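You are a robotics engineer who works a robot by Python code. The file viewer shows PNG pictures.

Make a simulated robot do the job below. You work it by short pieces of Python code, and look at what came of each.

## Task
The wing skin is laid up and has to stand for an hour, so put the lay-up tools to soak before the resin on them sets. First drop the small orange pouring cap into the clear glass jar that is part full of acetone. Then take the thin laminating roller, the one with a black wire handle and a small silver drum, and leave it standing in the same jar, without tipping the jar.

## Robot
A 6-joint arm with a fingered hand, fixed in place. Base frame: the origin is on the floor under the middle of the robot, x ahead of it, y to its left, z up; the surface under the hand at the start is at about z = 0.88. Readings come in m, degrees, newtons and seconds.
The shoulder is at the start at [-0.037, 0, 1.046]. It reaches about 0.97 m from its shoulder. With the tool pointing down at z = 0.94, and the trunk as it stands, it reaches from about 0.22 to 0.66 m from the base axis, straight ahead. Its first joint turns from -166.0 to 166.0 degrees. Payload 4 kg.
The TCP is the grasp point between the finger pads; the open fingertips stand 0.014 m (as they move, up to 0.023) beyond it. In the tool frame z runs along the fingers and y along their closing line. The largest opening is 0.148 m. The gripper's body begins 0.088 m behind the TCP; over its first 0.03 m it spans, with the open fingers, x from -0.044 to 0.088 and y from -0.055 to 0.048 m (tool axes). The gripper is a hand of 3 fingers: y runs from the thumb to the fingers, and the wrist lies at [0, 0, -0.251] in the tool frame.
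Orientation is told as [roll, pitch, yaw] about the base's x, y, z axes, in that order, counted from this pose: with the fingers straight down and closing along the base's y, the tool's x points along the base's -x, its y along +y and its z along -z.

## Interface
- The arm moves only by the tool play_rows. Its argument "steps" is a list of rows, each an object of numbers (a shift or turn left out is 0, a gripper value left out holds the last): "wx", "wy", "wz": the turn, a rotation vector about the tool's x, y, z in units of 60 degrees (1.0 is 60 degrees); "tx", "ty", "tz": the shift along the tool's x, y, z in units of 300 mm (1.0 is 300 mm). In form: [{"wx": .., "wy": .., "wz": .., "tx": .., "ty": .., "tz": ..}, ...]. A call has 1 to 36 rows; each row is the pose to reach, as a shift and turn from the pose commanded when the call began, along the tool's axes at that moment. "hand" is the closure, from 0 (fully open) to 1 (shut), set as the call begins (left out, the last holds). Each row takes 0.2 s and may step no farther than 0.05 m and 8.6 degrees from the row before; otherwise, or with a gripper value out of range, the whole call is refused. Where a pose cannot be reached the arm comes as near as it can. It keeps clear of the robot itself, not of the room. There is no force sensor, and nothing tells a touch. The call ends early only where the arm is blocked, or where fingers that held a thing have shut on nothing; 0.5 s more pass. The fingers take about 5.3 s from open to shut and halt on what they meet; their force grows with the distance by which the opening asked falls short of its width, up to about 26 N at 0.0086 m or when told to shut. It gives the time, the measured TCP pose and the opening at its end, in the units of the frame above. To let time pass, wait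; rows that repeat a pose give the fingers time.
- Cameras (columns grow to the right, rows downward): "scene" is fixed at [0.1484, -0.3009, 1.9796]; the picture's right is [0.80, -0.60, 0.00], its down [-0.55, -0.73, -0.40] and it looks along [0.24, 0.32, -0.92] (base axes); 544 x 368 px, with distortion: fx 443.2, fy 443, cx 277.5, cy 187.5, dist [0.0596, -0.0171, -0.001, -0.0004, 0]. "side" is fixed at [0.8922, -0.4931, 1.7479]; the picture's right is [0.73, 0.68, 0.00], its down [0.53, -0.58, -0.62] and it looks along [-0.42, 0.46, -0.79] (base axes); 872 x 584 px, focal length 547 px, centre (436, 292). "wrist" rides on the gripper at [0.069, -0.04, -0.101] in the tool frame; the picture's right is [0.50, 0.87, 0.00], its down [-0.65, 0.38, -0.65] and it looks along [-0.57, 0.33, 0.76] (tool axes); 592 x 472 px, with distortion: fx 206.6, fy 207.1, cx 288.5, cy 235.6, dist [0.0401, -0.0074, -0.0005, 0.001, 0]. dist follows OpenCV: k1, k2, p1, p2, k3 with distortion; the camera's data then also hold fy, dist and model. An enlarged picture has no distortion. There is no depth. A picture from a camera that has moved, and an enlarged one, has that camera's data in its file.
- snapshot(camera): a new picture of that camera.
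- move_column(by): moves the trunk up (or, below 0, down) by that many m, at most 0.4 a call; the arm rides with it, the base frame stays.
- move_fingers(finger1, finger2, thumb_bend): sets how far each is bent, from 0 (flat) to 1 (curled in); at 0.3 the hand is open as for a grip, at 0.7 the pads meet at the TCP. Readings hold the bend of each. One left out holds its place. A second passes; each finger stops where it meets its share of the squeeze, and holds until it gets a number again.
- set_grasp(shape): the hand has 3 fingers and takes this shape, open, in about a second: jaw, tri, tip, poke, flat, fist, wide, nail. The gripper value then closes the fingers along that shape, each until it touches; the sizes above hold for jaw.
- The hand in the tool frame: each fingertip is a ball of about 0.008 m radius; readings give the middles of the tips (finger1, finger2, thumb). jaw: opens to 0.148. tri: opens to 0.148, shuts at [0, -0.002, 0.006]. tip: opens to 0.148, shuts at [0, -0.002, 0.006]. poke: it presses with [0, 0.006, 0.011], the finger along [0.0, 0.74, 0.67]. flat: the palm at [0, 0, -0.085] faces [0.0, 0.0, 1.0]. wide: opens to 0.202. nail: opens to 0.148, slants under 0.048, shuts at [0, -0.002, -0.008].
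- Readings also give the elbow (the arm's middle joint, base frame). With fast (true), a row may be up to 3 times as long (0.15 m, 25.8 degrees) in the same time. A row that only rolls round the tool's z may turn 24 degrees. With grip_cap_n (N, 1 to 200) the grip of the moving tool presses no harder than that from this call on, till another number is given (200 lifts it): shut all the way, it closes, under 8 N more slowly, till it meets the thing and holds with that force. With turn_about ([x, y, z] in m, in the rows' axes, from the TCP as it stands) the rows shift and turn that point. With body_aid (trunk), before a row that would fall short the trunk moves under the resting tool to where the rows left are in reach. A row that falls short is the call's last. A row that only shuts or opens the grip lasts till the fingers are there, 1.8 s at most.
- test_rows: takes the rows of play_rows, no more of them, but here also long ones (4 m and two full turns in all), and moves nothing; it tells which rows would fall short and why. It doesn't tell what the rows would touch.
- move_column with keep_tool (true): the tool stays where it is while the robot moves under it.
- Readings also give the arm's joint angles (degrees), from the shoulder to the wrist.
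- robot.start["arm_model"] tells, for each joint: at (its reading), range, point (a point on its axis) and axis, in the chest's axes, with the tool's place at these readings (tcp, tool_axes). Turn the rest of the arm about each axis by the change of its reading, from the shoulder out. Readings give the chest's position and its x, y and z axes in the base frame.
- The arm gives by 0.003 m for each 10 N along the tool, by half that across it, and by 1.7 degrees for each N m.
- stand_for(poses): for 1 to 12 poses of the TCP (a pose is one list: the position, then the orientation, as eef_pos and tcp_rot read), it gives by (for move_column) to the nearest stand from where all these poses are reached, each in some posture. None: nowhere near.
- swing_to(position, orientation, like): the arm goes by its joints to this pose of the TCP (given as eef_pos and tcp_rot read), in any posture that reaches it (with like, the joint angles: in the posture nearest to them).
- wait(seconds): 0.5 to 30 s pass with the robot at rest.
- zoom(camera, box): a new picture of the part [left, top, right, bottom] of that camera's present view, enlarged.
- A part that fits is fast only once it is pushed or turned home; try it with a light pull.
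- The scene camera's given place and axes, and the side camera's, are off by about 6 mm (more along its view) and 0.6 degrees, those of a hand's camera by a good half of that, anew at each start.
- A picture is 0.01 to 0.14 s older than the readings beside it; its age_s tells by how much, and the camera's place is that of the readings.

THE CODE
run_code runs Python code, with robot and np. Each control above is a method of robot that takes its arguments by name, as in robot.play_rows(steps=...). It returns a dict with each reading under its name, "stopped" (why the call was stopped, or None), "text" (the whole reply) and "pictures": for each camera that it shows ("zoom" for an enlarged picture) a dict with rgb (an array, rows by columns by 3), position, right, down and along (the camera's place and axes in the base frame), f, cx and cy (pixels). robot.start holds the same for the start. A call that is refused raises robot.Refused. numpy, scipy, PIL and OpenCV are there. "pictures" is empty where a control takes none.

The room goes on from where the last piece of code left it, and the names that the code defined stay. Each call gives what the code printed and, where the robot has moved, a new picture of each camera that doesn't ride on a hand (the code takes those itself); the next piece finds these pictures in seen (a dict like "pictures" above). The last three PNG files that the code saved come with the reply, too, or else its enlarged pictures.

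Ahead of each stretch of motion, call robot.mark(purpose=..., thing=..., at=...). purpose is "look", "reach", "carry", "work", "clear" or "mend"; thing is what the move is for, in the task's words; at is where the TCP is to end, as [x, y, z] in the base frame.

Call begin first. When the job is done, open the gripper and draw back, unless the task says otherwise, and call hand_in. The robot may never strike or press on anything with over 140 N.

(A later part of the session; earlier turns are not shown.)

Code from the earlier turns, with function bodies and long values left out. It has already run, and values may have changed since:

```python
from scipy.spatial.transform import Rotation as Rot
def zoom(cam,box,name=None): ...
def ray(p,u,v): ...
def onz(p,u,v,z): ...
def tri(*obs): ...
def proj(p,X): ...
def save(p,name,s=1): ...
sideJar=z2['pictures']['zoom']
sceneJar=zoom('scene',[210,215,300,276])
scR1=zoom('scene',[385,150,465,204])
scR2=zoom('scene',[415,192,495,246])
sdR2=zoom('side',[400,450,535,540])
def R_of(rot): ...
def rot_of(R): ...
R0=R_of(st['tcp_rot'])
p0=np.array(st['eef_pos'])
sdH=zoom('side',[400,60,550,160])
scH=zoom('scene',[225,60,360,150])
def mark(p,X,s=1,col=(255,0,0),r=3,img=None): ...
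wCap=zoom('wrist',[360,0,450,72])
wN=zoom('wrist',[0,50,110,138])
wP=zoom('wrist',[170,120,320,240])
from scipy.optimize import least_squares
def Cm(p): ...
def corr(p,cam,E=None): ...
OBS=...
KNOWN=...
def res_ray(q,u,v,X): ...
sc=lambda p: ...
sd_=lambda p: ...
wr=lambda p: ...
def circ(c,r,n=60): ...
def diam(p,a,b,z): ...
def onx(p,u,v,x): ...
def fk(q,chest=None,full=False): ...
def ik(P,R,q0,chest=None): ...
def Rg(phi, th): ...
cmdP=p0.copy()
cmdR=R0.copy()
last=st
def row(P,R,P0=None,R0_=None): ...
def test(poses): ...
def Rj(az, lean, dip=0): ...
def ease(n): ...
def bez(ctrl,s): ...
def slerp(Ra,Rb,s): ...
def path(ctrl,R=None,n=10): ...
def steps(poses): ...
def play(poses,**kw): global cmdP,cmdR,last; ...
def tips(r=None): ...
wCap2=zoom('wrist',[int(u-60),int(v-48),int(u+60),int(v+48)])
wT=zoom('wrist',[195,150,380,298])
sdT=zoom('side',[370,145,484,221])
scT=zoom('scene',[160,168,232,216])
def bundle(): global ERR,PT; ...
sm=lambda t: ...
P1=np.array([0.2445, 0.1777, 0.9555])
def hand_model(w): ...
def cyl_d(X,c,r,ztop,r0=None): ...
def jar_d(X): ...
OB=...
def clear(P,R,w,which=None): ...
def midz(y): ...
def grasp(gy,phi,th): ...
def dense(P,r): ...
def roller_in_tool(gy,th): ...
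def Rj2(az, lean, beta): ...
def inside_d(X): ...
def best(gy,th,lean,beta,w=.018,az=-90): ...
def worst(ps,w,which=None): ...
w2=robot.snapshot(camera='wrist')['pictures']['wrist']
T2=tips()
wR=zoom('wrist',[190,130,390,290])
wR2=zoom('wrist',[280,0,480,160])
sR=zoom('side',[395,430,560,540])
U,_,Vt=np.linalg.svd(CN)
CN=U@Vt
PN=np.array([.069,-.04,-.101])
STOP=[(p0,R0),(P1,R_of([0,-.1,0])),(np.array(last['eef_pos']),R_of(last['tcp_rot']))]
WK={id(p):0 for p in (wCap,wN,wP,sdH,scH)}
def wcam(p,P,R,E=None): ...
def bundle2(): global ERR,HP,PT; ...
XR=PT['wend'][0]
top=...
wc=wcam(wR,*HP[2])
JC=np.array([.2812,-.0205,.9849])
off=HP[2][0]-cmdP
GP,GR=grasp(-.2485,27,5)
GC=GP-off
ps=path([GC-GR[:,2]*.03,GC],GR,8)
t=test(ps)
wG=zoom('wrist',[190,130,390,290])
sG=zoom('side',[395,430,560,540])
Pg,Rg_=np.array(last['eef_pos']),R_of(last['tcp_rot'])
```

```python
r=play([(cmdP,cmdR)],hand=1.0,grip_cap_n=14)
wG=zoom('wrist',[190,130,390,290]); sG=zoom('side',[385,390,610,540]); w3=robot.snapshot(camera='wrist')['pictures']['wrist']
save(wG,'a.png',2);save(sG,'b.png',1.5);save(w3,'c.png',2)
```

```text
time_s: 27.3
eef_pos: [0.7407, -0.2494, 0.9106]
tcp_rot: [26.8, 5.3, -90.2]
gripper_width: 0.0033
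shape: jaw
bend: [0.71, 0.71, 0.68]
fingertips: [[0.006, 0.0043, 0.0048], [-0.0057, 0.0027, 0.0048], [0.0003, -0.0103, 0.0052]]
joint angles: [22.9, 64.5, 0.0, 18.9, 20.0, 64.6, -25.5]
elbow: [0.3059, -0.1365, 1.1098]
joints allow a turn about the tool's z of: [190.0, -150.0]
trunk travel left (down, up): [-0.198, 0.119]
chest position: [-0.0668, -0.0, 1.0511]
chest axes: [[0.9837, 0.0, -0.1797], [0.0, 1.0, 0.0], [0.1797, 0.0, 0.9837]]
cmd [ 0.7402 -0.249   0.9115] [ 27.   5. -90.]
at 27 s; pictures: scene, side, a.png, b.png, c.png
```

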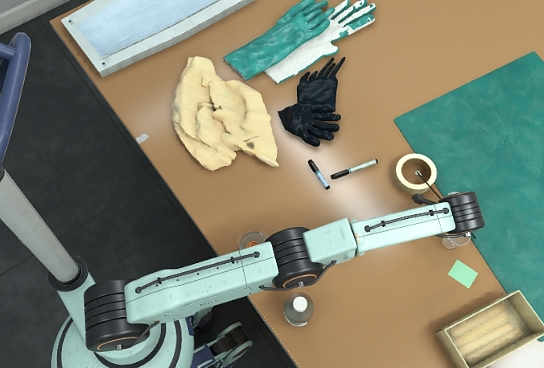

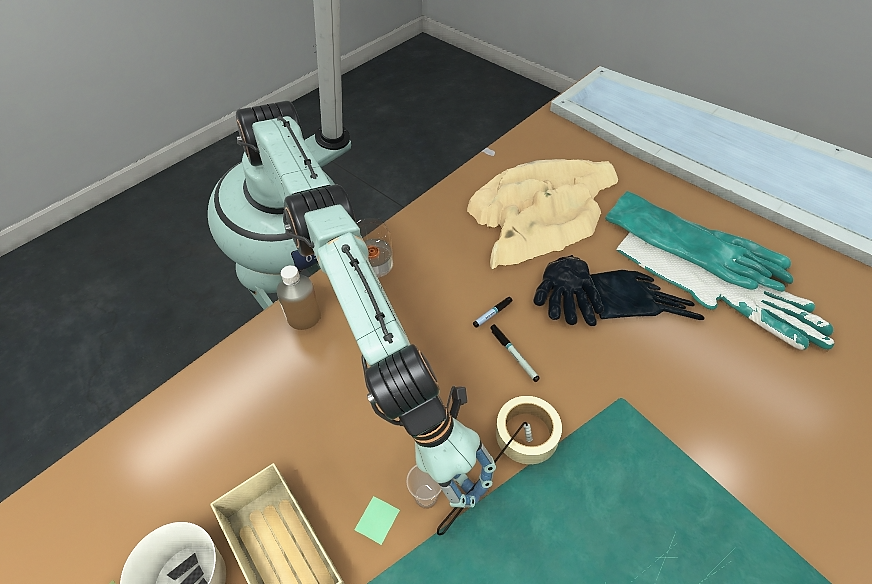

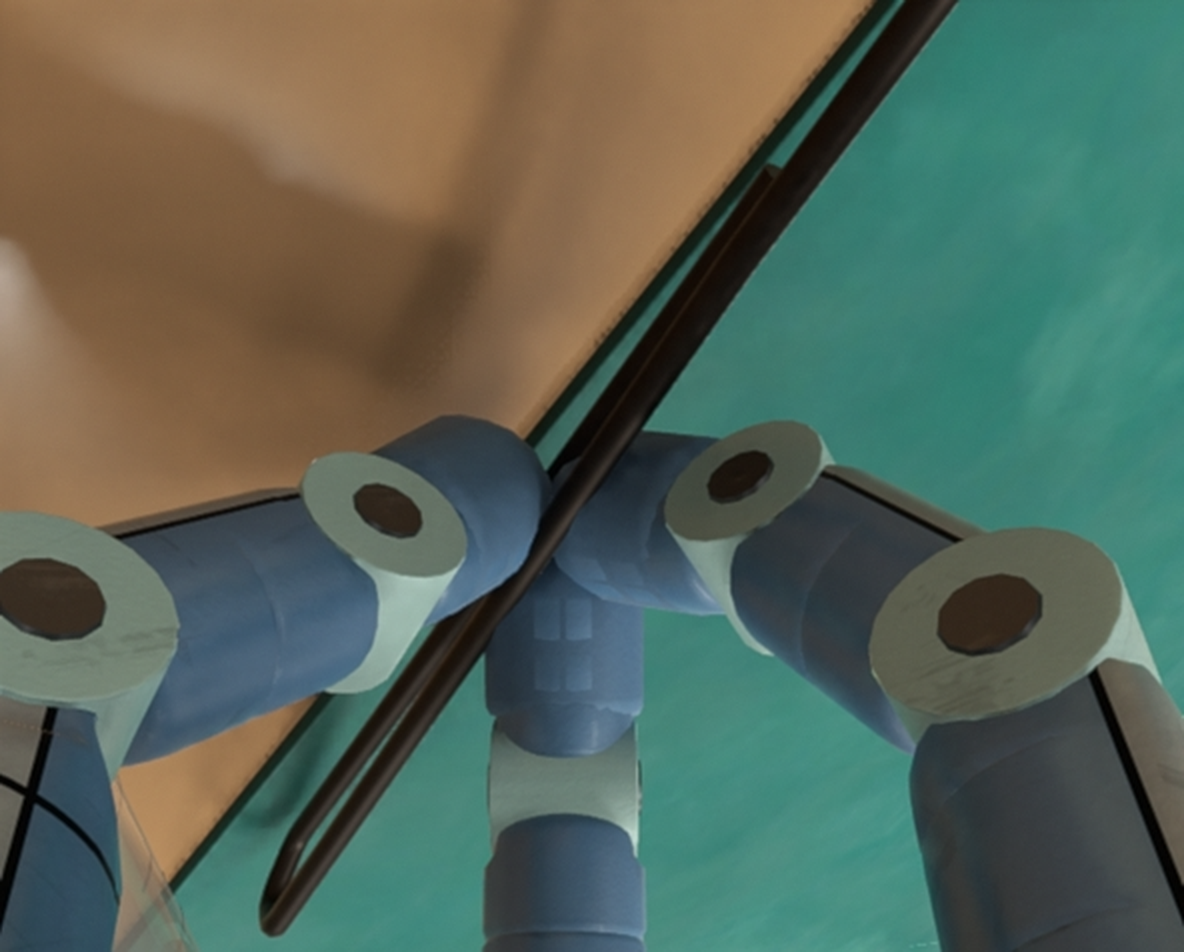

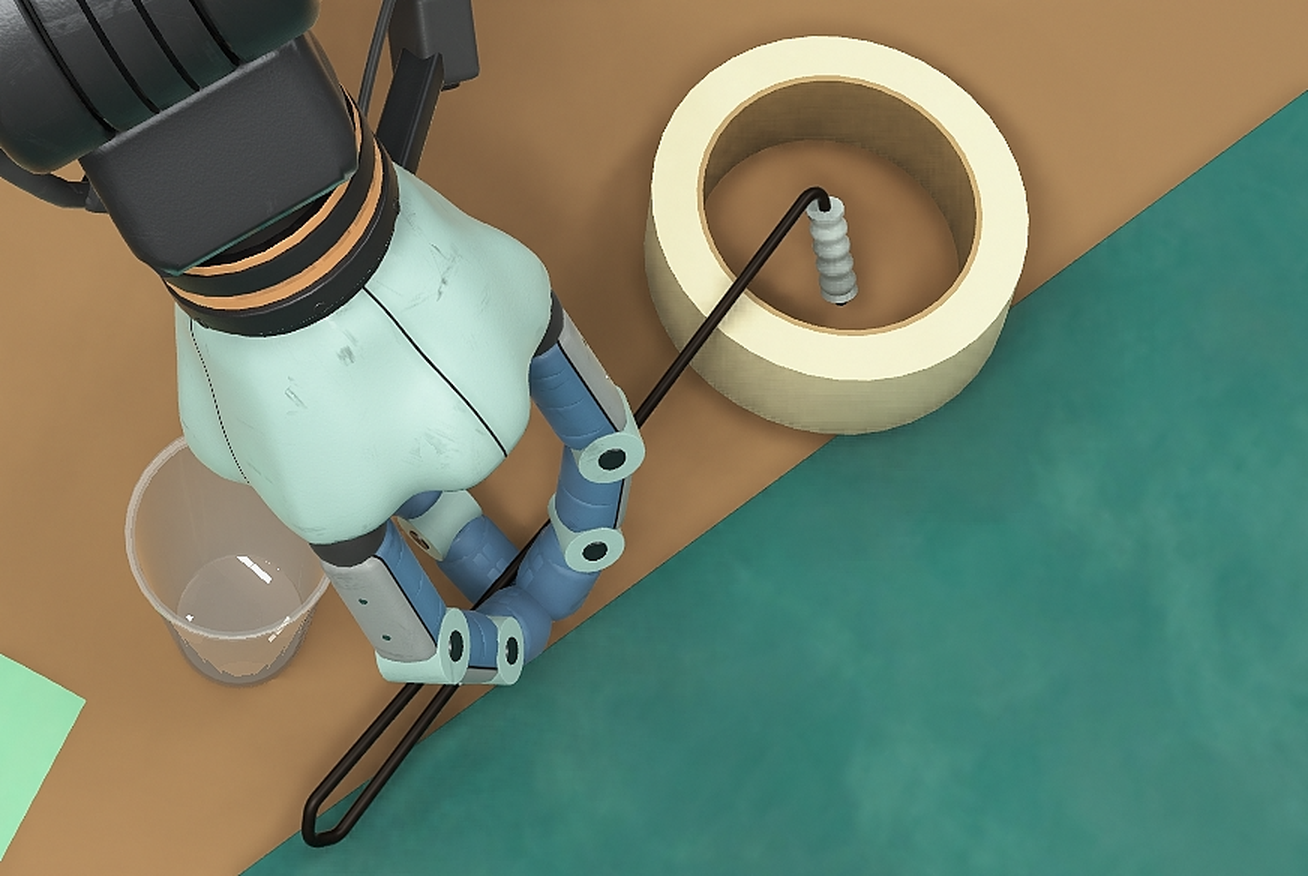

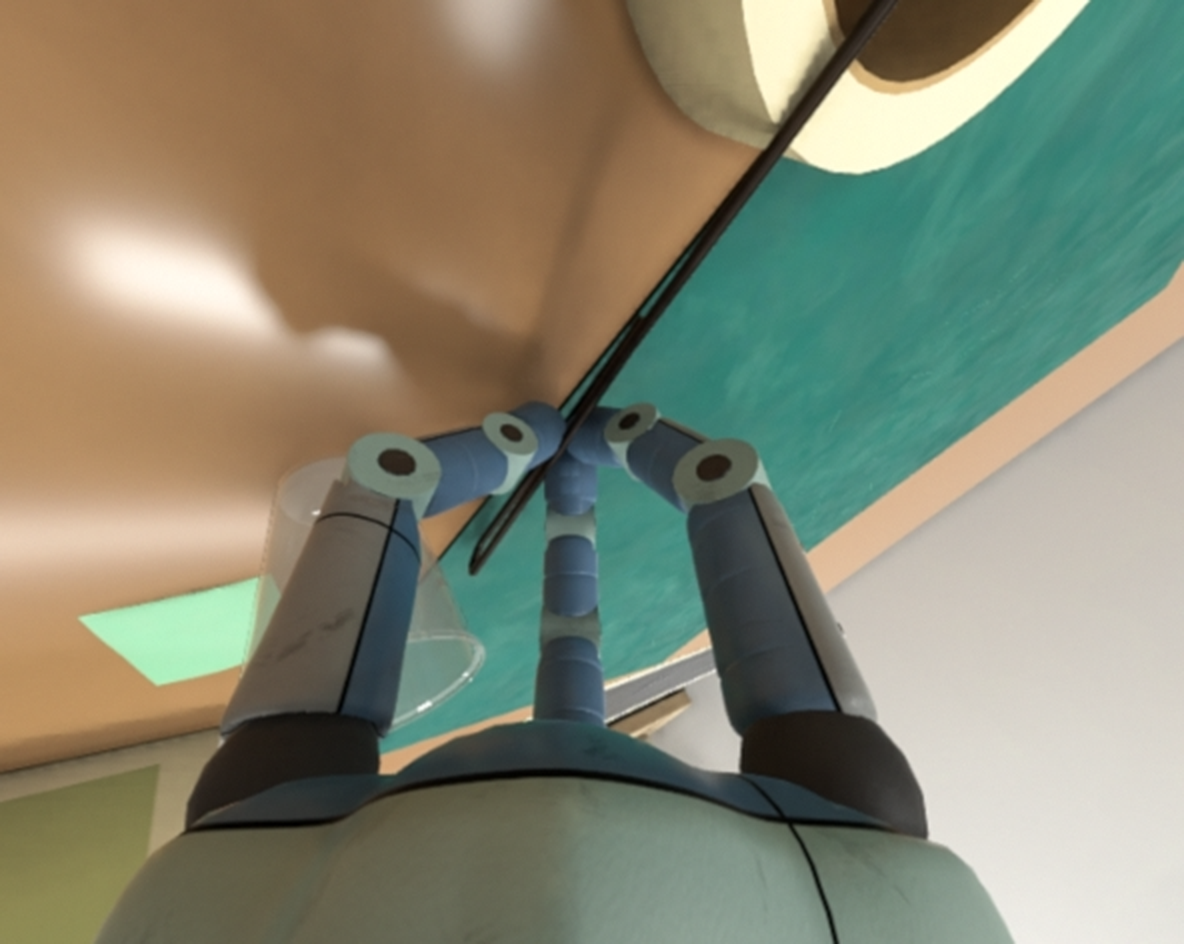

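```python
from scipy.spatial.transform import RotationSpline
RT,RTop=roller_in_tool(-.2485,5)
Pg,Rg_=np.array(last['eef_pos']),R_of(last['tcp_rot'])
save(mark(sd_(sG),Pg+RTop@Rg_.T,1.5,r=2),'a.png')
sJ=zoom('side',[310,195,445,285]);save(sJ,'b.png')
DM=(RTop[0]+RTop[2])/2
RH=Rj2(-90,-8,6);PH=np.array([JC[0]-.012,JC[1],1.012])-RH@DM
print(PH,rot_of(RH))
def rbez(Rs,s):
    c=list(Rs)
    while len(c)>1: c=[slerp(a,b,s) for a,b in zip(c[:-1],c[1:])]
    return c[0]
ctrl=[cmdP,cmdP+[0,0,.05],cmdP+[-.005,0,.13],cmdP+[-.03,.03,.27],PH+[.12,.0,.05],PH+[0,0,.03],PH]
Rs=[cmdR,Rg(32,5),Rg(38,5),Rg(42,-25),Rj2(-82,0,20),RH,RH]
ps=[(bez(ctrl,s),rbez(Rs,s)) for s in ease(33)]
print(steps(ps),worst(ps,.003))
def rclear(P,R):
    X=P+RT[:,:3]@R.T;return {k:round(float((f(X)-RT[:,3]).min())*1000) for k,f in OB.items()}
q=last['joint angles']
for P,R in ps:
    q,e=ik(P,R,q);print(P.round(3),q.round(0),round(e,4),rclear(P,R))
print(test(ps))
```

```text
[ 0.29036517 -0.02372861  1.1410421 ] [-53.3596543  -80.01172795 -37.06028853]
(np.float64(0.04365253460211662), np.float64(7.880284795904807)) {'table': (13, 'th', 0), 'cup': (8, 'th', 0), 'tape': (53, 'f1', 0), 'jar': (106, 'f1', 31), 'red': (141, 'f1', 32), 'big': (172, 'f1', 31)}
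[ 0.74  -0.249  0.912] [ 23.  63.   0.  22.  20.  63. -26.] 0.0 {'table': 6, 'cup': 28, 'tape': -26, 'jar': 421, 'red': 394, 'big': 424}
[ 0.74  -0.249  0.915] [ 23.  62.   0.  23.  20.  62. -26.] 0.0 {'table': 8, 'cup': 28, 'tape': -23, 'jar': 421, 'red': 394, 'big': 424}
[ 0.74  -0.249  0.919] [ 23.  61.   0.  25.  21.  61. -27.] 0.0 {'table': 12, 'cup': 27, 'tape': -19, 'jar': 421, 'red': 394, 'big': 424}
[ 0.74  -0.249  0.924] [ 23.  60.   0.  27.  21.  60. -27.] 0.0 {'table': 18, 'cup': 26, 'tape': -13, 'jar': 420, 'red': 394, 'big': 424}
[ 0.74  -0.249  0.932] [ 23.  58.   0.  29.  22.  59. -28.] 0.0 {'table': 26, 'cup': 25, 'tape': -6, 'jar': 420, 'red': 393, 'big': 424}
[ 0.739 -0.249  0.941] [ 23.  56.   0.  31.  22.  58. -28.] 0.0 {'table': 35, 'cup': 23, 'tape': 3, 'jar': 419, 'red': 393, 'big': 423}
[ 0.738 -0.248  0.953] [ 23.  54.   0.  34.  22.  56. -29.] 0.0 {'table': 48, 'cup': 21, 'tape': 14, 'jar': 418, 'red': 391, 'big': 422}
[ 0.736 -0.247  0.966] [ 23.  51.   0.  38.  22.  55. -29.] 0.0 {'table': 62, 'cup': 21, 'tape': 25, 'jar': 416, 'red': 389, 'big': 420}
[ 0.733 -0.244  0.982] [ 23.  48.   0.  41.  21.  52. -30.] 0.0 {'table': 74, 'cup': 27, 'tape': 38, 'jar': 413, 'red': 386, 'big': 417}
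[ 0.728 -0.241  0.999] [ 22.  45.   0.  46.  20.  50. -29.] 0.0 {'table': 88, 'cup': 38, 'tape': 52, 'jar': 408, 'red': 381, 'big': 412}
[ 0.72  -0.235  1.018] [ 21.  41.   0.  51.  17.  48. -28.] 0.0 {'table': 101, 'cup': 55, 'tape': 65, 'jar': 401, 'red': 374, 'big': 405}
[ 0.708 -0.227  1.038] [ 20.  36.   0.  56.  12.  45. -26.] 0.0 {'table': 114, 'cup': 78, 'tape': 77, 'jar': 391, 'red': 365, 'big': 394}
[ 0.693 -0.217  1.059] [ 18.  31.   0.  62.   5.  42. -21.] 0.0 {'table': 125, 'cup': 103, 'tape': 89, 'jar': 377, 'red': 353, 'big': 381}
[ 0.673 -0.205  1.079] [ 15.  26.   0.  68.  -5.  41. -14.] 0.0 {'table': 134, 'cup': 129, 'tape': 98, 'jar': 359, 'red': 337, 'big': 363}
[ 0.648 -0.189  1.099] [ 12.  21.   0.  74. -18.  41.  -5.] 0.0 {'table': 141, 'cup': 157, 'tape': 109, 'jar': 336, 'red': 316, 'big': 343}
[ 0.619 -0.172  1.116] [  7.  16.   0.  80. -31.  44.   5.] 0.0 {'table': 147, 'cup': 190, 'tape': 125, 'jar': 309, 'red': 291, 'big': 321}
[ 0.586 -0.152  1.132] [  2.  12.   0.  85. -43.  50.  14.] 0.0 {'table': 150, 'cup': 223, 'tape': 146, 'jar': 277, 'red': 263, 'big': 297}
[ 0.55  -0.132  1.145] [ -4.   8.   0.  90. -53.  58.  22.] 0.0 {'table': 152, 'cup': 252, 'tape': 174, 'jar': 241, 'red': 231, 'big': 272}
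[ 0.513 -0.112  1.155] [-10.   6.   0.  95. -59.  67.  27.] 0.0 {'table': 154, 'cup': 276, 'tape': 206, 'jar': 203, 'red': 195, 'big': 247}
[ 0.475 -0.093  1.162] [-15.   4.   0. 100. -64.  77.  31.] 0.0 {'table': 154, 'cup': 304, 'tape': 241, 'jar': 165, 'red': 158, 'big': 219}
[ 0.439 -0.076  1.166] [-21.   4.   0. 104. -66.  86.  34.] 0.0 {'table': 154, 'cup': 333, 'tape': 277, 'jar': 128, 'red': 124, 'big': 191}
[ 0.405 -0.061  1.168] [-25.   4.   0. 107. -67.  94.  36.] 0.0 {'table': 153, 'cup': 361, 'tape': 312, 'jar': 95, 'red': 96, 'big': 167}
[ 0.376 -0.049  1.167] [-29.   4.   0. 110. -67. 100.  38.] 0.0 {'table': 152, 'cup': 388, 'tape': 343, 'jar': 68, 'red': 76, 'big': 150}
[ 0.35  -0.039  1.166] [-31.   4.   0. 113. -66. 105.  41.] 0.0 {'table': 150, 'cup': 410, 'tape': 370, 'jar': 50, 'red': 65, 'big': 138}
[ 0.33  -0.033  1.163] [-33.   5.   0. 116. -65. 109.  43.] 0.0 {'table': 146, 'cup': 429, 'tape': 391, 'jar': 42, 'red': 60, 'big': 132}
[ 0.315 -0.028  1.159] [-35.   5.   0. 118. -64. 111.  45.] 0.0 {'table': 142, 'cup': 442, 'tape': 407, 'jar': 40, 'red': 59, 'big': 128}
[ 0.304 -0.026  1.155] [-36.   6.   0. 119. -63. 112.  46.] 0.0 {'table': 138, 'cup': 452, 'tape': 418, 'jar': 39, 'red': 60, 'big': 126}
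[ 0.297 -0.025  1.152] [-36.   6.   0. 120. -62. 113.  47.] 0.0 {'table': 134, 'cup': 458, 'tape': 425, 'jar': 36, 'red': 60, 'big': 125}
[ 0.293 -0.024  1.148] [-36.   7.   0. 121. -61. 113.  48.] 0.0 {'table': 130, 'cup': 461, 'tape': 428, 'jar': 32, 'red': 60, 'big': 124}
[ 0.291 -0.024  1.145] [-37.   7.   0. 121. -61. 113.  49.] 0.0 {'table': 127, 'cup': 462, 'tape': 430, 'jar': 29, 'red': 59, 'big': 124}
[ 0.291 -0.024  1.143] [-37.   7.   0. 121. -61. 113.  49.] 0.0 {'table': 125, 'cup': 463, 'tape': 430, 'jar': 27, 'red': 59, 'big': 124}
[ 0.29  -0.024  1.142] [-37.   7.   0. 121. -61. 113.  49.] 0.0 {'table': 124, 'cup': 463, 'tape': 430, 'jar': 26, 'red': 58, 'big': 124}
[ 0.29  -0.024  1.141] [-37.   7.   0. 122. -61. 113.  49.] 0.0 {'table': 123, 'cup': 463, 'tape': 430, 'jar': 25, 'red': 58, 'big': 124}
every row is in reach
fingertips at the last pose, as now bent (base frame): [[0.294, -0.028, 1.134], [0.295, -0.03, 1.146], [0.281, -0.029, 1.142]]
at 27 s; pictures: scene, side, a.png, b.png
```

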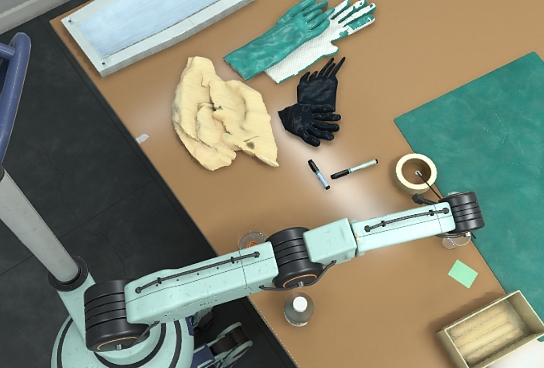

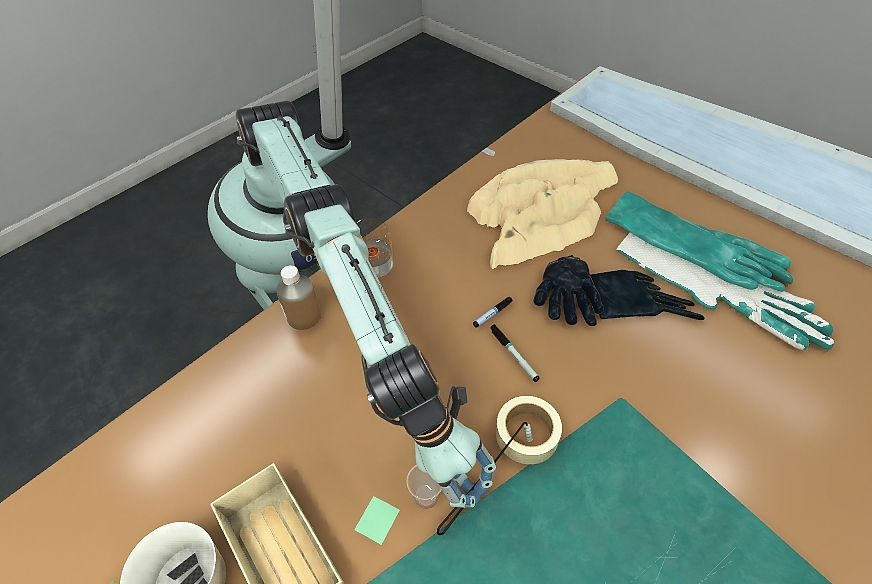

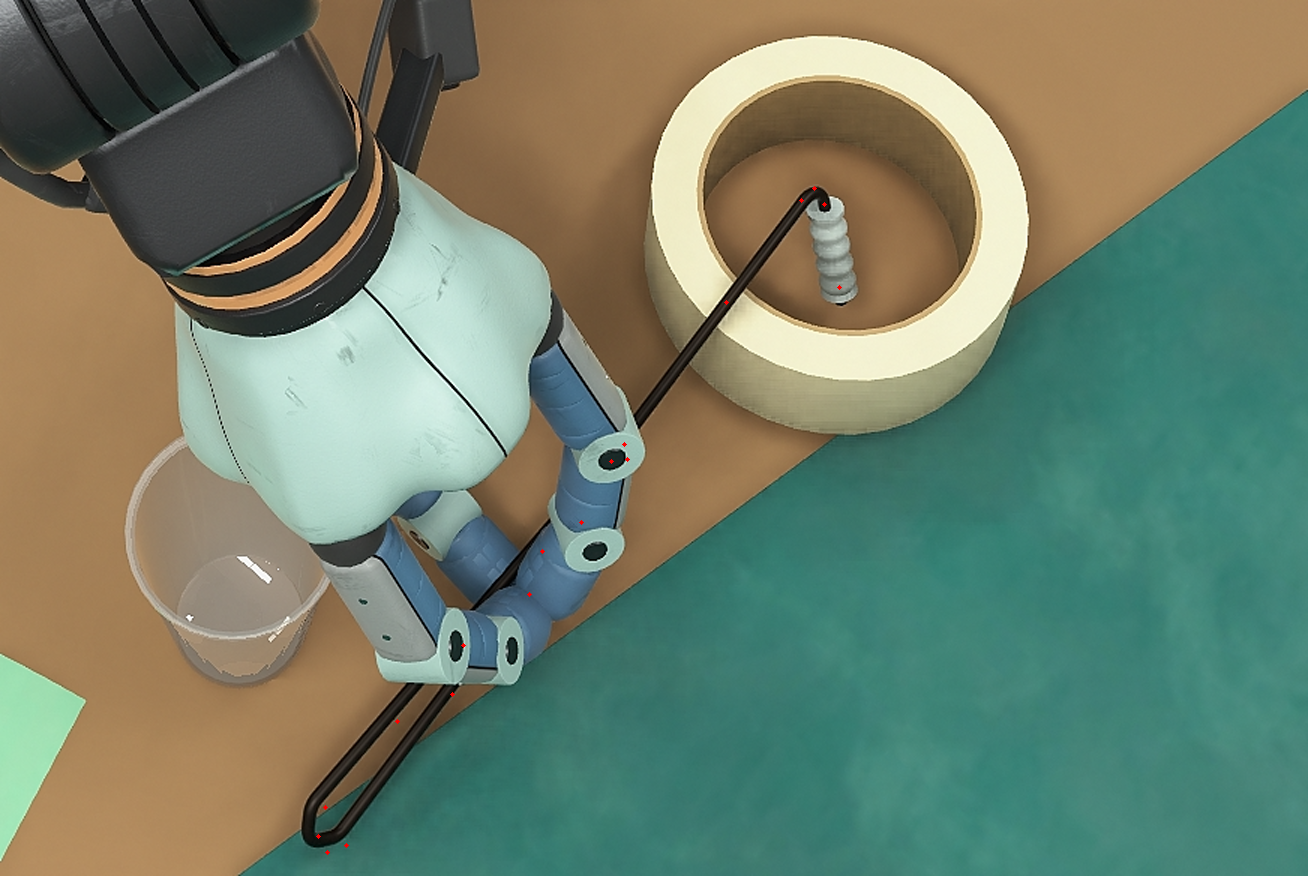

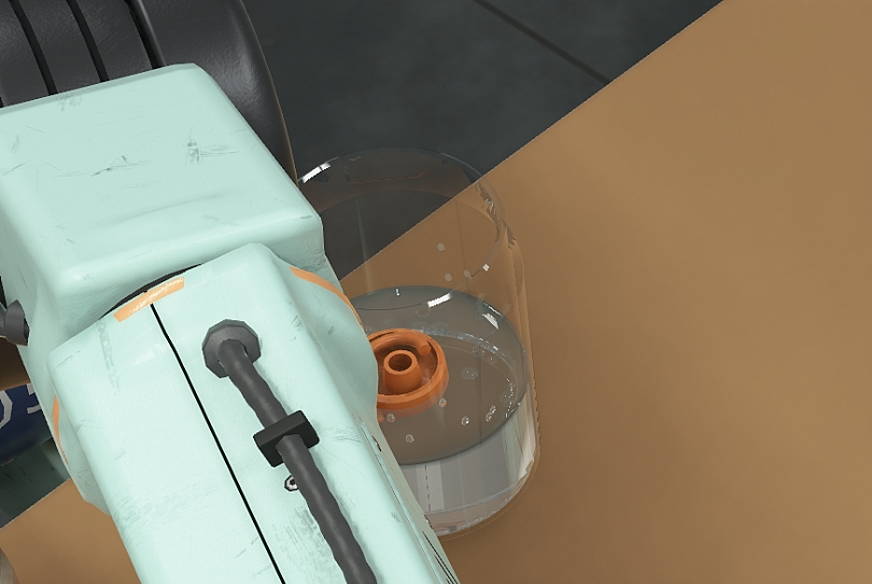

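```python
AZ=-82
RH=Rj2(AZ,-8,6);PH=np.array([JC[0]-.011,JC[1]-.0015,1.010])-RH@DM
ctrl=[cmdP,cmdP+[0,0,.05],cmdP+[-.005,0,.13],cmdP+[-.03,.03,.27],PH+[.12,.0,.05],PH+[0,0,.025],PH]
Rs=[cmdR,Rg(32,5),Rg(38,5),Rg(42,-25),Rj2(-76,0,20),RH,RH]
ps=[(bez(ctrl,s),rbez(Rs,s)) for s in ease(33)]
t=test(ps);print(steps(ps),t,ik(PH,RH,q)[0].round(0))
assert t.startswith('every')
robot.mark(purpose='carry',thing='thin laminating roller',at=[.30,-.015,1.02])
r=play(ps)
sH=zoom('side',[240,120,495,290]); cH=zoom('scene',[190,180,325,270]); w4=robot.snapshot(camera='wrist')['pictures']['wrist']
Ph,Rh=np.array(last['eef_pos']),R_of(last['tcp_rot'])
X=np.vstack([Ph+RTop@Rh.T,circ(JC,.034,30)])
save(mark(sd_(sH),X,1.5,r=2),'a.png');save(mark(sc(cH),X,2,r=2),'b.png');save(mark(wcam(w4,Ph,Rh),X,2,r=2),'c.png')
```

```text
(np.float64(0.04352251807271932), np.float64(7.727843390552633)) every row is in reach
fingertips at the last pose, as now bent (base frame): [[0.296, -0.026, 1.132], [0.297, -0.028, 1.144], [0.283, -0.029, 1.14]] [-40.   5.   0. 127. -65. 110.  49.]
time_s: 34.0
eef_pos: [0.2914, -0.0221, 1.1401]
tcp_rot: [-52.4, -79.7, -30.1]
gripper_width: 0.0032
shape: jaw
bend: [0.71, 0.71, 0.68]
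fingertips: [[0.006, 0.0043, 0.0048], [-0.0047, 0.0042, 0.0053], [0.0003, -0.0103, 0.0052]]
joint angles: [-39.6, 4.6, 0.0, 126.5, -64.4, 109.7, 49.1]
elbow: [0.0796, 0.0433, 1.3997]
joints allow a turn about the tool's z of: [120.0, -220.0]
trunk travel left (down, up): [-0.198, 0.119]
chest position: [-0.0667, 0.0001, 1.0511]
chest axes: [[0.9837, 0.0, -0.1797], [0.0, 1.0, -0.0001], [0.1797, 0.0001, 0.9837]]
cmd [ 0.2916 -0.0223  1.139 ] [-53.4 -80.  -29.1]
at 34 s; pictures: scene, side, a.png, b.png, c.png
```

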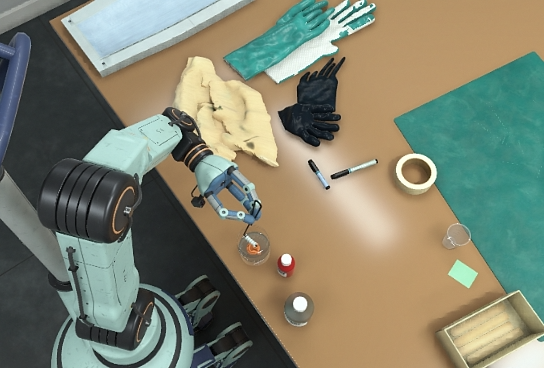

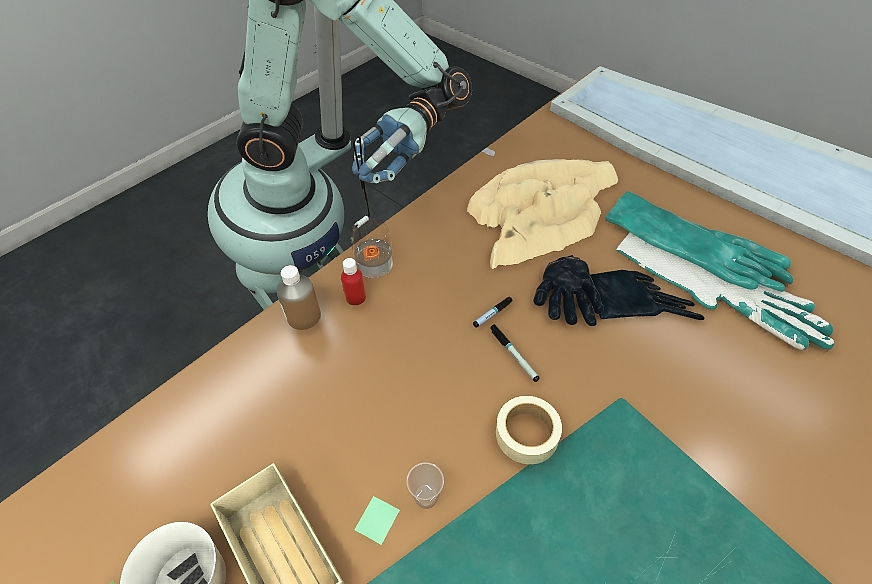

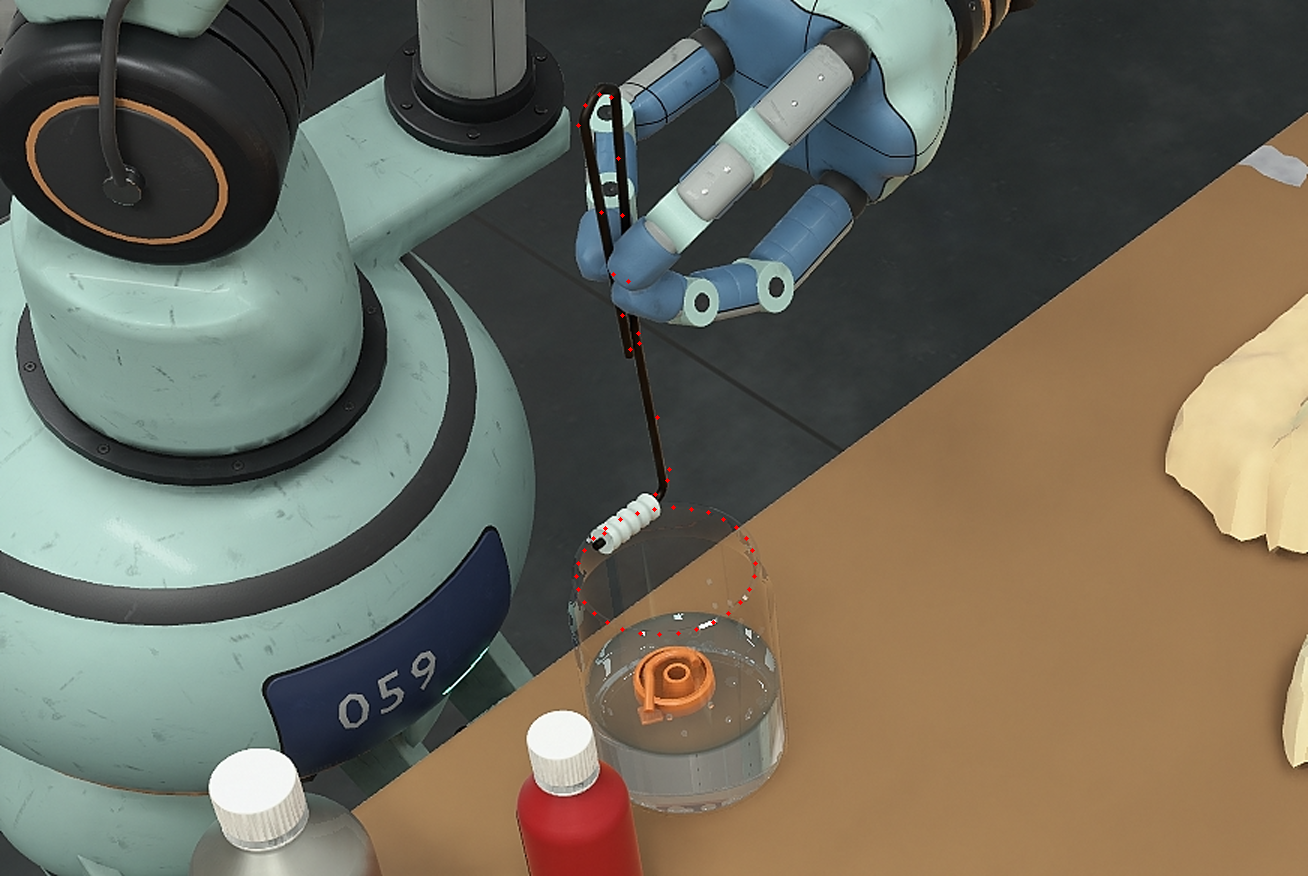

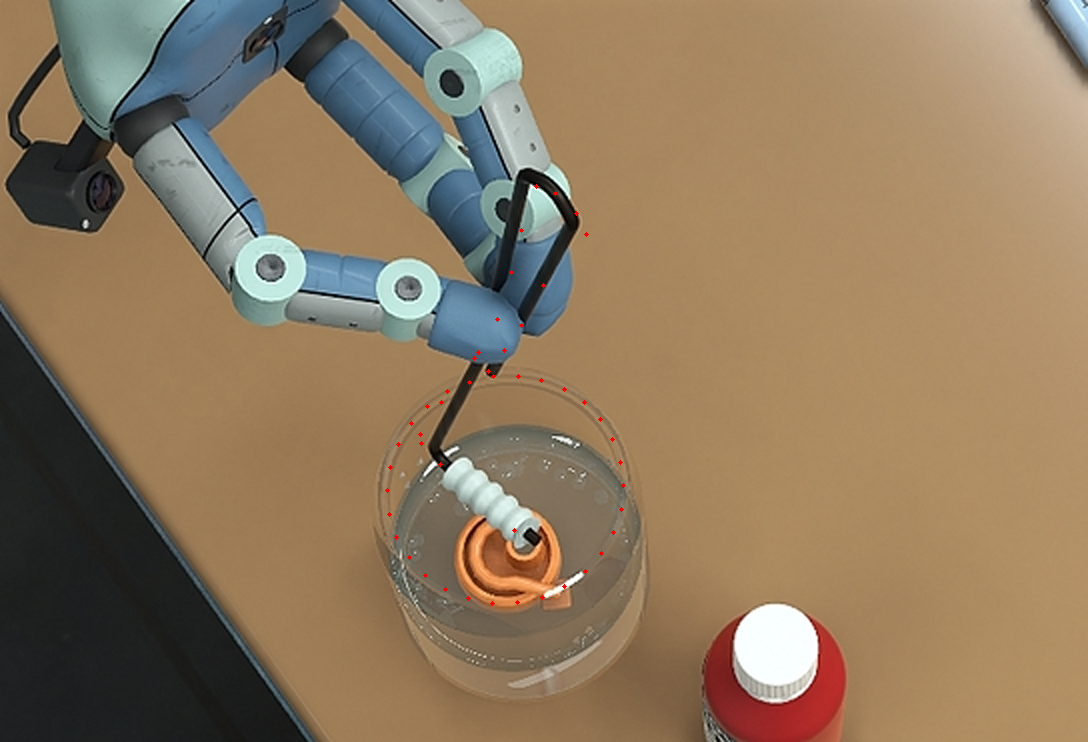

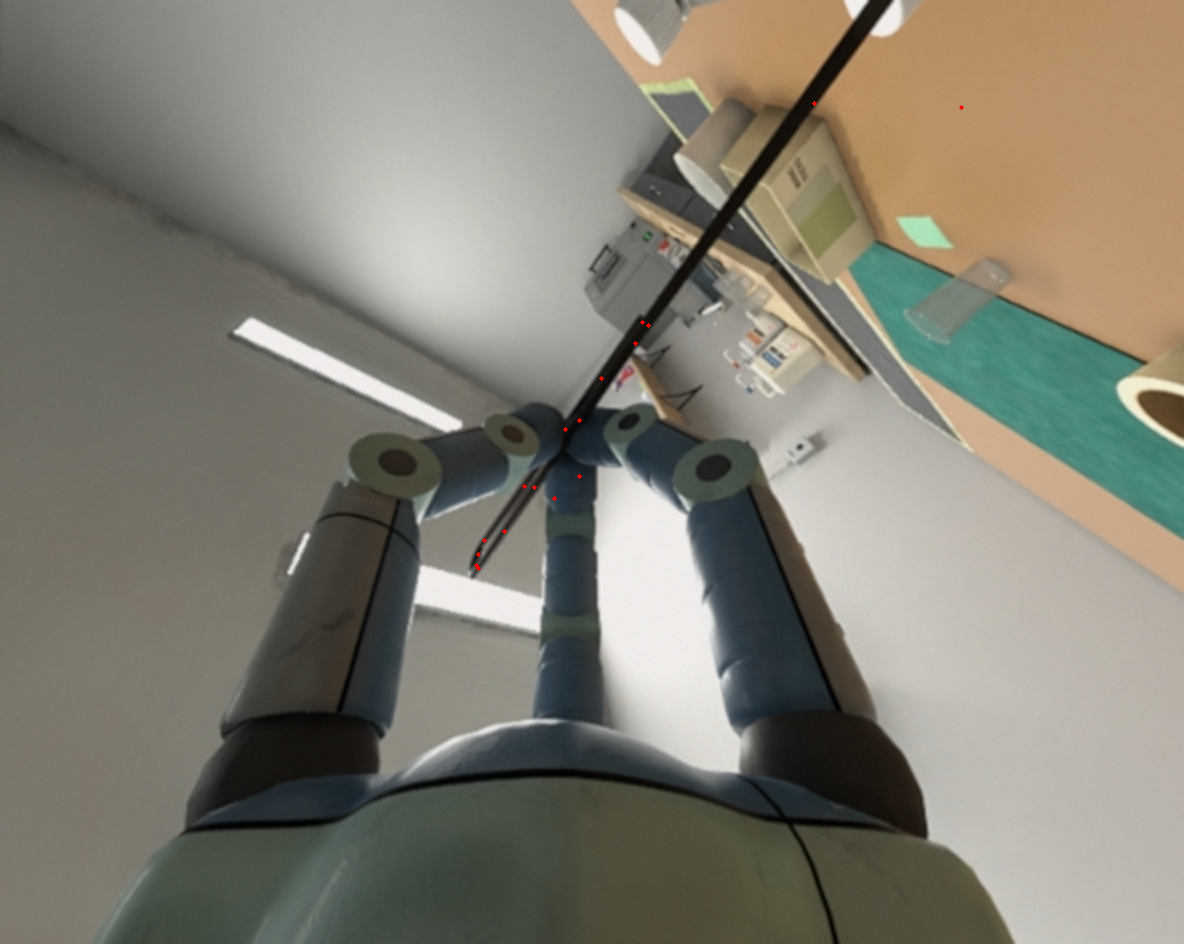

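```python
f3=lambda a,b:tri((sc(cH),a[0]/2,a[1]/2),(sd_(sH),b[0]/1.5,b[1]/1.5))
M={'axle':f3((536,541),(596,546)),'drumend':f3((526,533),(602,541)),'drumstart':f3((454,471),(649,505)),'corner':f3((436,450),(663,490)),'wend':f3((491,375),(628,356)),'lowbend':f3((572,222),(585,120))}
for k,(x,e) in M.items(): print(k,x.round(4),np.round(e,4),((x-Ph)@Rh).round(4))
A=RTop[[0,1,17,13]];B=np.array([(M[k][0]-Ph)@Rh for k in ('drumend','drumstart','wend','lowbend')]);print(A.round(4))
Rf,_=Rot.align_vectors(B-B.mean(0),A-A.mean(0));tf=B.mean(0)-Rf.apply(A.mean(0));print(Rf.as_rotvec(degrees=True),tf,(Rf.apply(A)+tf-B).round(4))
RTop2=Rf.apply(RTop)+tf;RTop2[0]=B[0];RTop2[1]=B[1]
RT2=dense(np.vstack([(M['axle'][0]-Ph)@Rh,RTop2]),[.002,.0055]+[.002]*20)
print('jar',tri((sc(sceneJar),517/2,298/2),(sd_(sideJar),322,228))[0],tri((sc(sceneJar),533/2,388/2),(sd_(sideJar),338,330))[0])
print('cap',f3((508,556),(675,678)))
sB=zoom('side',[330,215,428,281])
im=mark(sd_(sB),circ([JC[0],JC[1],.885],.035),1.5,r=1);im=mark(sd_(sB),circ([JC[0],JC[1],.921],.037),1.5,(0,0,255),1,im);im=mark(sd_(sB),Ph+RTop2@Rh.T,1.5,(0,255,0),2,im);save(im,'a.png')
```

```text
axle [ 0.2754 -0.0463  1.0127] [0.0003 0.0003] [ 0.1257 -0.0009  0.0358]
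drumend [ 0.2746 -0.0426  1.0121] [0.0003 0.0003] [ 0.1267 -0.0011  0.0322]
drumstart [ 0.2696 -0.0146  1.0073] [0.0004 0.0004] [ 0.1348 -0.0016  0.0044]
corner [ 0.269  -0.0068  1.0089] [0.0002 0.0002] [ 0.1339 -0.0013 -0.0036]
wend [ 0.2822 -0.0244  1.0935] [0.0002 0.0002] [ 0.0471 -0.0028  0.0062]
lowbend [ 0.3014 -0.0425  1.2115] [0.0004 0.0004] [-0.0737 -0.0031  0.0136]
[[ 0.1268 -0.003   0.029 ]
 [ 0.1345 -0.003  -0.0002]
 [ 0.045  -0.003   0.005 ]
 [-0.0749 -0.003   0.0177]]
[-1.48948938 -2.2538555   0.50611579] [ 1.39925786e-03 -1.90965946e-05 -1.13708913e-03] [[ 0.0002  0.      0.0007]
 [ 0.001  -0.0002 -0.0004]
 [-0.0009  0.0003 -0.0005]
 [-0.0004 -0.0001  0.0002]]
jar [ 0.28115961 -0.02083202  0.9848848 ] [ 0.28103094 -0.01974289  0.91866282]
cap (array([ 0.27739562, -0.02070266,  0.92160769]), [0.00012061177440855046, 0.00012061177440837604])
at 34 s; pictures: a.png
```

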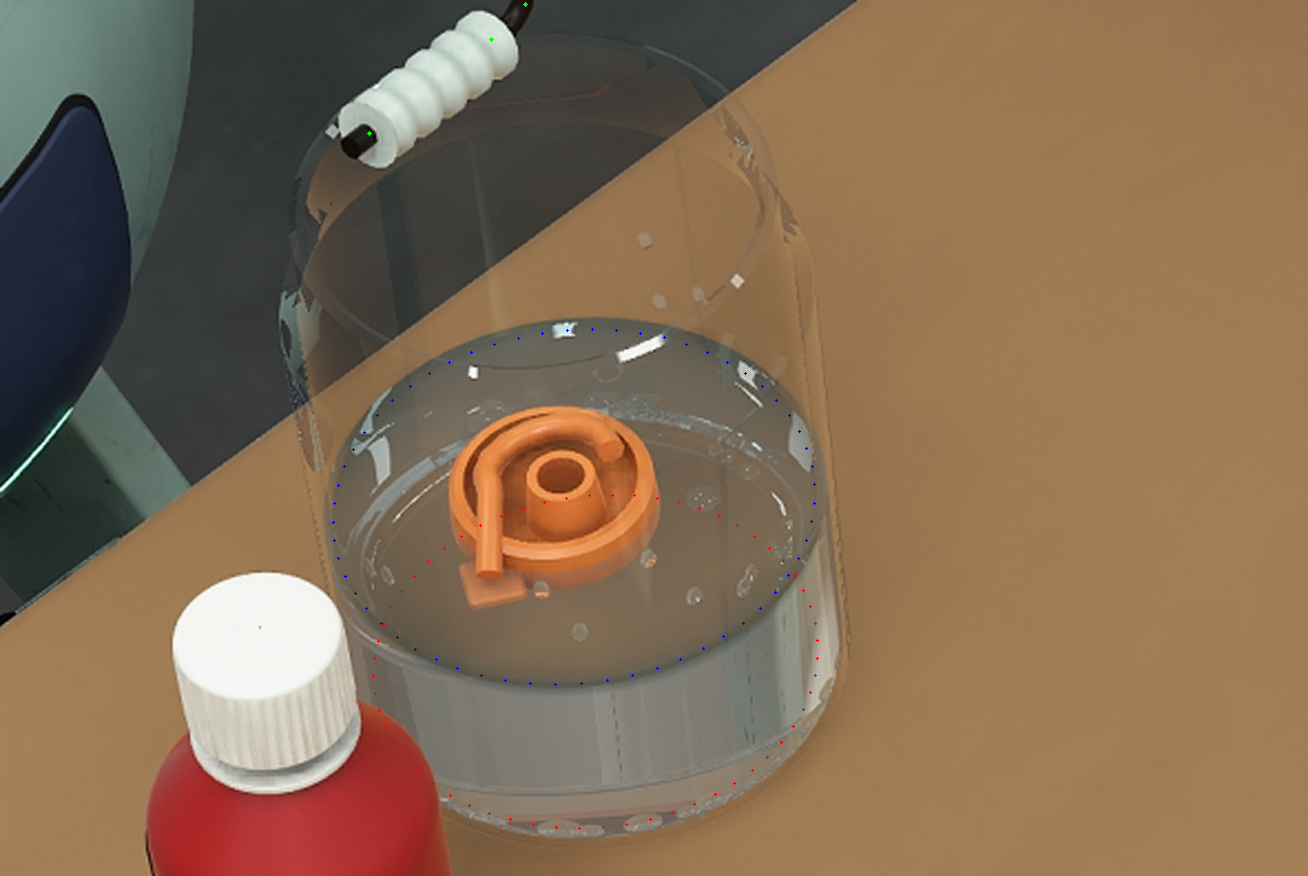

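```python
for a,b in (((270,267),(604,112)),((408,287),(610,189))): print(((f3(a,b)[0]-Ph)@Rh).round(4))
JC=np.array([.2811,-.0203,.9849])
DM2=((M['axle'][0]+M['corner'][0])/2-Ph)@Rh
def place(off,along,zlow,lean,beta,az=AZ):
    R=Rj2(az,lean,beta);d=R@(RTop2[0]-RTop2[1]);d[2]=0;d/=np.linalg.norm(d);n=np.array([d[1],-d[0],0])
    P=JC+n*off+d*along-R@DM2;Y=RT2[:,:3]@R.T;P[2]=zlow-(Y[:,2]-RT2[:,3]).min();return P,R
def rinfo(P,R):
    X=P+RT2[:,:3]@R.T;r=np.hypot(*(X[:,:2]-JC[:2]).T)+RT2[:,3];i=np.abs(X[:,2]-JC[2]).argmin()
    return dict(rmax_head=round(r[:25].max()*1000,1),at_rim=((X[i,:2]-JC[:2])*1000).round(0),low=round((X[:,2]-RT2[:,3]).min(),4))
print(rinfo(Ph,Rh))
for beta in (6,10,14,18):
    for lean in (-15,-20,-24,-27):
        P,R=place(.0215,0,.8875,lean,beta);print(beta,lean,P.round(3),rinfo(P,R),clear(P,R,.003,['jar'])['jar'],clear(P,R,.018,['jar','table','red']))
```

```text
[-0.0094 -0.0434 -0.0388]
[-0.008  -0.0209 -0.0135]
{'rmax_head': np.float64(28.7), 'at_rim': array([-12.,   6.]), 'low': np.float64(1.0018)}
6 -15 [ 0.294 -0.017  1.022] {'rmax_head': np.float64(33.0), 'at_rim': array([ 1., -1.]), 'low': np.float64(0.8875)} (-5, 'f1') {'jar': (-8, 'f1'), 'table': (70, 'cam'), 'red': (57, 'f1')}
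6 -20 [ 0.305 -0.016  1.019] {'rmax_head': np.float64(33.1), 'at_rim': array([8., 5.]), 'low': np.float64(0.8875)} (-5, 'f1') {'jar': (-7, 'f1'), 'table': (71, 'cam'), 'red': (55, 'f1')}
6 -24 [ 0.313 -0.015  1.015] {'rmax_head': np.float64(33.1), 'at_rim': array([15.,  6.]), 'low': np.float64(0.8875)} (-4, 'f1') {'jar': (-7, 'f1'), 'table': (72, 'cam'), 'red': (55, 'f1')}
6 -27 [ 0.32  -0.014  1.012] {'rmax_head': np.float64(33.2), 'at_rim': array([23.,  0.]), 'low': np.float64(0.8875)} (-2, 'f1') {'jar': (-4, 'f1'), 'table': (72, 'f1'), 'red': (55, 'f1')}
10 -15 [ 0.295 -0.026  1.022] {'rmax_head': np.float64(33.0), 'at_rim': array([ 2., -7.]), 'low': np.float64(0.8875)} (-7, 'f1') {'jar': (-9, 'f1'), 'table': (77, 'cam'), 'red': (49, 'f1')}
10 -20 [ 0.306 -0.025  1.018] {'rmax_head': np.float64(33.1), 'at_rim': array([11., -7.]), 'low': np.float64(0.8875)} (-7, 'f1') {'jar': (-10, 'f1'), 'table': (78, 'cam'), 'red': (48, 'f1')}
10 -24 [ 0.315 -0.024  1.014] {'rmax_head': np.float64(33.2), 'at_rim': array([18., -6.]), 'low': np.float64(0.8875)} (-6, 'f1') {'jar': (-8, 'f1'), 'table': (78, 'f1'), 'red': (48, 'f1')}
10 -27 [ 0.321 -0.023  1.011] {'rmax_head': np.float64(33.2), 'at_rim': array([24., -6.]), 'low': np.float64(0.8875)} (-4, 'f1') {'jar': (-6, 'f1'), 'table': (74, 'f1'), 'red': (48, 'f1')}
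14 -15 [ 0.296 -0.035  1.02 ] {'rmax_head': np.float64(33.0), 'at_rim': array([ 2., -8.]), 'low': np.float64(0.8875)} (-8, 'f1') {'jar': (-10, 'f1'), 'table': (84, 'cam'), 'red': (41, 'f1')}
14 -20 [ 0.307 -0.033  1.016] {'rmax_head': np.float64(33.1), 'at_rim': array([11., -7.]), 'low': np.float64(0.8875)} (-8, 'f1') {'jar': (-11, 'f1'), 'table': (84, 'f1'), 'red': (40, 'f1')}
14 -24 [ 0.315 -0.032  1.013] {'rmax_head': np.float64(33.1), 'at_rim': array([ 19., -13.]), 'low': np.float64(0.8875)} (-7, 'f1') {'jar': (-9, 'f1'), 'table': (79, 'f1'), 'red': (40, 'f1')}
14 -27 [ 0.321 -0.031  1.01 ] {'rmax_head': np.float64(33.2), 'at_rim': array([ 25., -13.]), 'low': np.float64(0.8875)} (-5, 'f1') {'jar': (-6, 'f1'), 'table': (76, 'f1'), 'red': (41, 'f1')}
18 -15 [ 0.297 -0.043  1.019] {'rmax_head': np.float64(32.9), 'at_rim': array([  3., -14.]), 'low': np.float64(0.8875)} (-9, 'f1') {'jar': (-11, 'f1'), 'table': (91, 'f1'), 'red': (34, 'f1')}
18 -20 [ 0.308 -0.042  1.015] {'rmax_head': np.float64(33.0), 'at_rim': array([ 13., -20.]), 'low': np.float64(0.8875)} (-9, 'f1') {'jar': (-11, 'f1'), 'table': (86, 'f1'), 'red': (33, 'f1')}
18 -24 [ 0.316 -0.04   1.012] {'rmax_head': np.float64(33.1), 'at_rim': array([ 20., -19.]), 'low': np.float64(0.8875)} (-8, 'f1') {'jar': (-10, 'f1'), 'table': (82, 'f1'), 'red': (33, 'f1')}
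18 -27 [ 0.322 -0.04   1.009] {'rmax_head': np.float64(33.1), 'at_rim': array([ 25., -14.]), 'low': np.float64(0.8875)} (-5, 'f1') {'jar': (-6, 'f1'), 'table': (78, 'f1'), 'red': (33, 'f1')}
at 34 s; pictures: none, as the robot has not moved
```

```python
def hand_model(w):
    k=(w-.003)/.053;Sx=[]
    ch=np.array([[.038,-.09],[.0434+.0176*k,-.039-.006*k],[.021+.024*k,-.0135-.0015*k],[.008+w/2,.006]])
    for nm,a in (('f1',30),('f2',150),('th',-90)):
        d=np.array([np.cos(np.radians(a)),np.sin(np.radians(a))])
        for (A,B,ra,rb) in zip(ch[:-1],ch[1:],(.011,.012,.0105),(.012,.0105,.0087)):
            for s in np.linspace(0,1,9):
                r_,z_=A+(B-A)*s;Sx.append((nm,d[0]*r_,d[1]*r_,z_,ra+(rb-ra)*s))
    for z_ in (-.097,-.11,-.125,-.15,-.18,-.21):
        for a in np.linspace(0,2*np.pi,18,endpoint=False): Sx.append(('palm',.04*np.cos(a),.04*np.sin(a),z_,.012))
    Sx+=[('cam',.075,-.043,-.11,.022),('cam',.055,-.032,-.12,.015),('wrist',0,0,-.251,.075)]
    return [s[0] for s in Sx],np.array([s[1:] for s in Sx])
wt=np.where(RT2[:,3]>.003,3.3,1.);COM=(RT2[:,:3]*wt[:,None]).sum(0)/wt.sum();print(COM)
for beta in (-8,-4,0,3):
  for lean in (-15,-19,-23,-27):
    for of,alo in ((.0215,0),(.017,0),(.017,-.004),(.012,-.004)):
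        P,R=place(of,alo,.8875,lean,beta);X=P+RT2[:,:3]@R.T;m=X[:,2]>.95;rc=(inside_d(X[m])-RT2[m,3]).min()
        c=clear(P,R,.018,['jar','table'])
        if rc>0.0005 and c['jar'][0]>=4: print(beta,lean,of,alo,P.round(3),'rim gap',round(rc*1000,1),rinfo(P,R)['rmax_head'],c,'com',(P+R@COM)[2].round(4),ik(P,R,last['joint angles'])[0].round(0))
```

```text
[ 0.03860788 -0.00249111  0.00641977]
-8 -15 0.017 -0.004 [0.292 0.017 1.021] rim gap 2.4 31.8 {'jar': (6, 'f1'), 'table': (31, 'wrist')} com 0.9855 [-42.  31.   0. 127. -62. 111.  66.]
-8 -15 0.012 -0.004 [0.297 0.019 1.021] rim gap 0.8 29.4 {'jar': (8, 'f1'), 'table': (31, 'wrist')} com 0.9855 [-42.  32.   0. 126. -62. 111.  65.]
-8 -19 0.017 0 [0.302 0.014 1.018] rim gap 4.5 29.1 {'jar': (4, 'f1'), 'table': (29, 'wrist')} com 0.9836 [-41.  32.   0. 126. -64. 110.  61.]
-8 -19 0.017 -0.004 [0.301 0.018 1.018] rim gap 1.2 31.6 {'jar': (5, 'f1'), 'table': (29, 'wrist')} com 0.9836 [-41.  32.   0. 126. -63. 111.  61.]
-8 -23 0.017 0 [0.31  0.015 1.015] rim gap 1.4 29.2 {'jar': (4, 'f1'), 'table': (27, 'wrist')} com 0.9813 [-40.  32.   0. 125. -65. 110.  56.]
-4 -15 0.012 -0.004 [0.299 0.01  1.022] rim gap 6.2 29.6 {'jar': (5, 'f1'), 'table': (49, 'wrist')} com 0.986 [-41.  29.   0. 126. -62. 108.  63.]
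-4 -19 0.012 -0.004 [0.307 0.011 1.019] rim gap 3.5 29.4 {'jar': (6, 'f1'), 'table': (47, 'wrist')} com 0.9841 [-40.  29.   0. 125. -63. 108.  58.]
-4 -23 0.017 -0.004 [0.311 0.011 1.016] rim gap 3.2 31.6 {'jar': (4, 'f1'), 'table': (44, 'wrist')} com 0.9818 [-40.  30.   0. 125. -64. 108.  54.]
0 -19 0.012 -0.004 [0.309 0.003 1.02 ] rim gap 8.0 29.5 {'jar': (4, 'f1'), 'table': (60, 'cam')} com 0.9842 [-39.  27.   0. 125. -63. 105.  56.]
0 -23 0.012 -0.004 [0.317 0.004 1.016] rim gap 3.2 29.3 {'jar': (5, 'f1'), 'table': (61, 'wrist')} com 0.9819 [-38.  28.   0. 124. -63. 105.  52.]
0 -27 0.017 -0.004 [0.321 0.003 1.012] rim gap 1.9 31.9 {'jar': (4, 'f1'), 'table': (56, 'wrist')} com 0.9791 [-38.  28.   0. 123. -64. 105.  48.]
3 -23 0.012 -0.004 [ 0.319 -0.003  1.016] rim gap 5.4 29.4 {'jar': (4, 'f1'), 'table': (67, 'cam')} com 0.9817 [-37.  26.   0. 123. -63. 103.  50.]
at 34 s; pictures: none, as the robot has not moved
```

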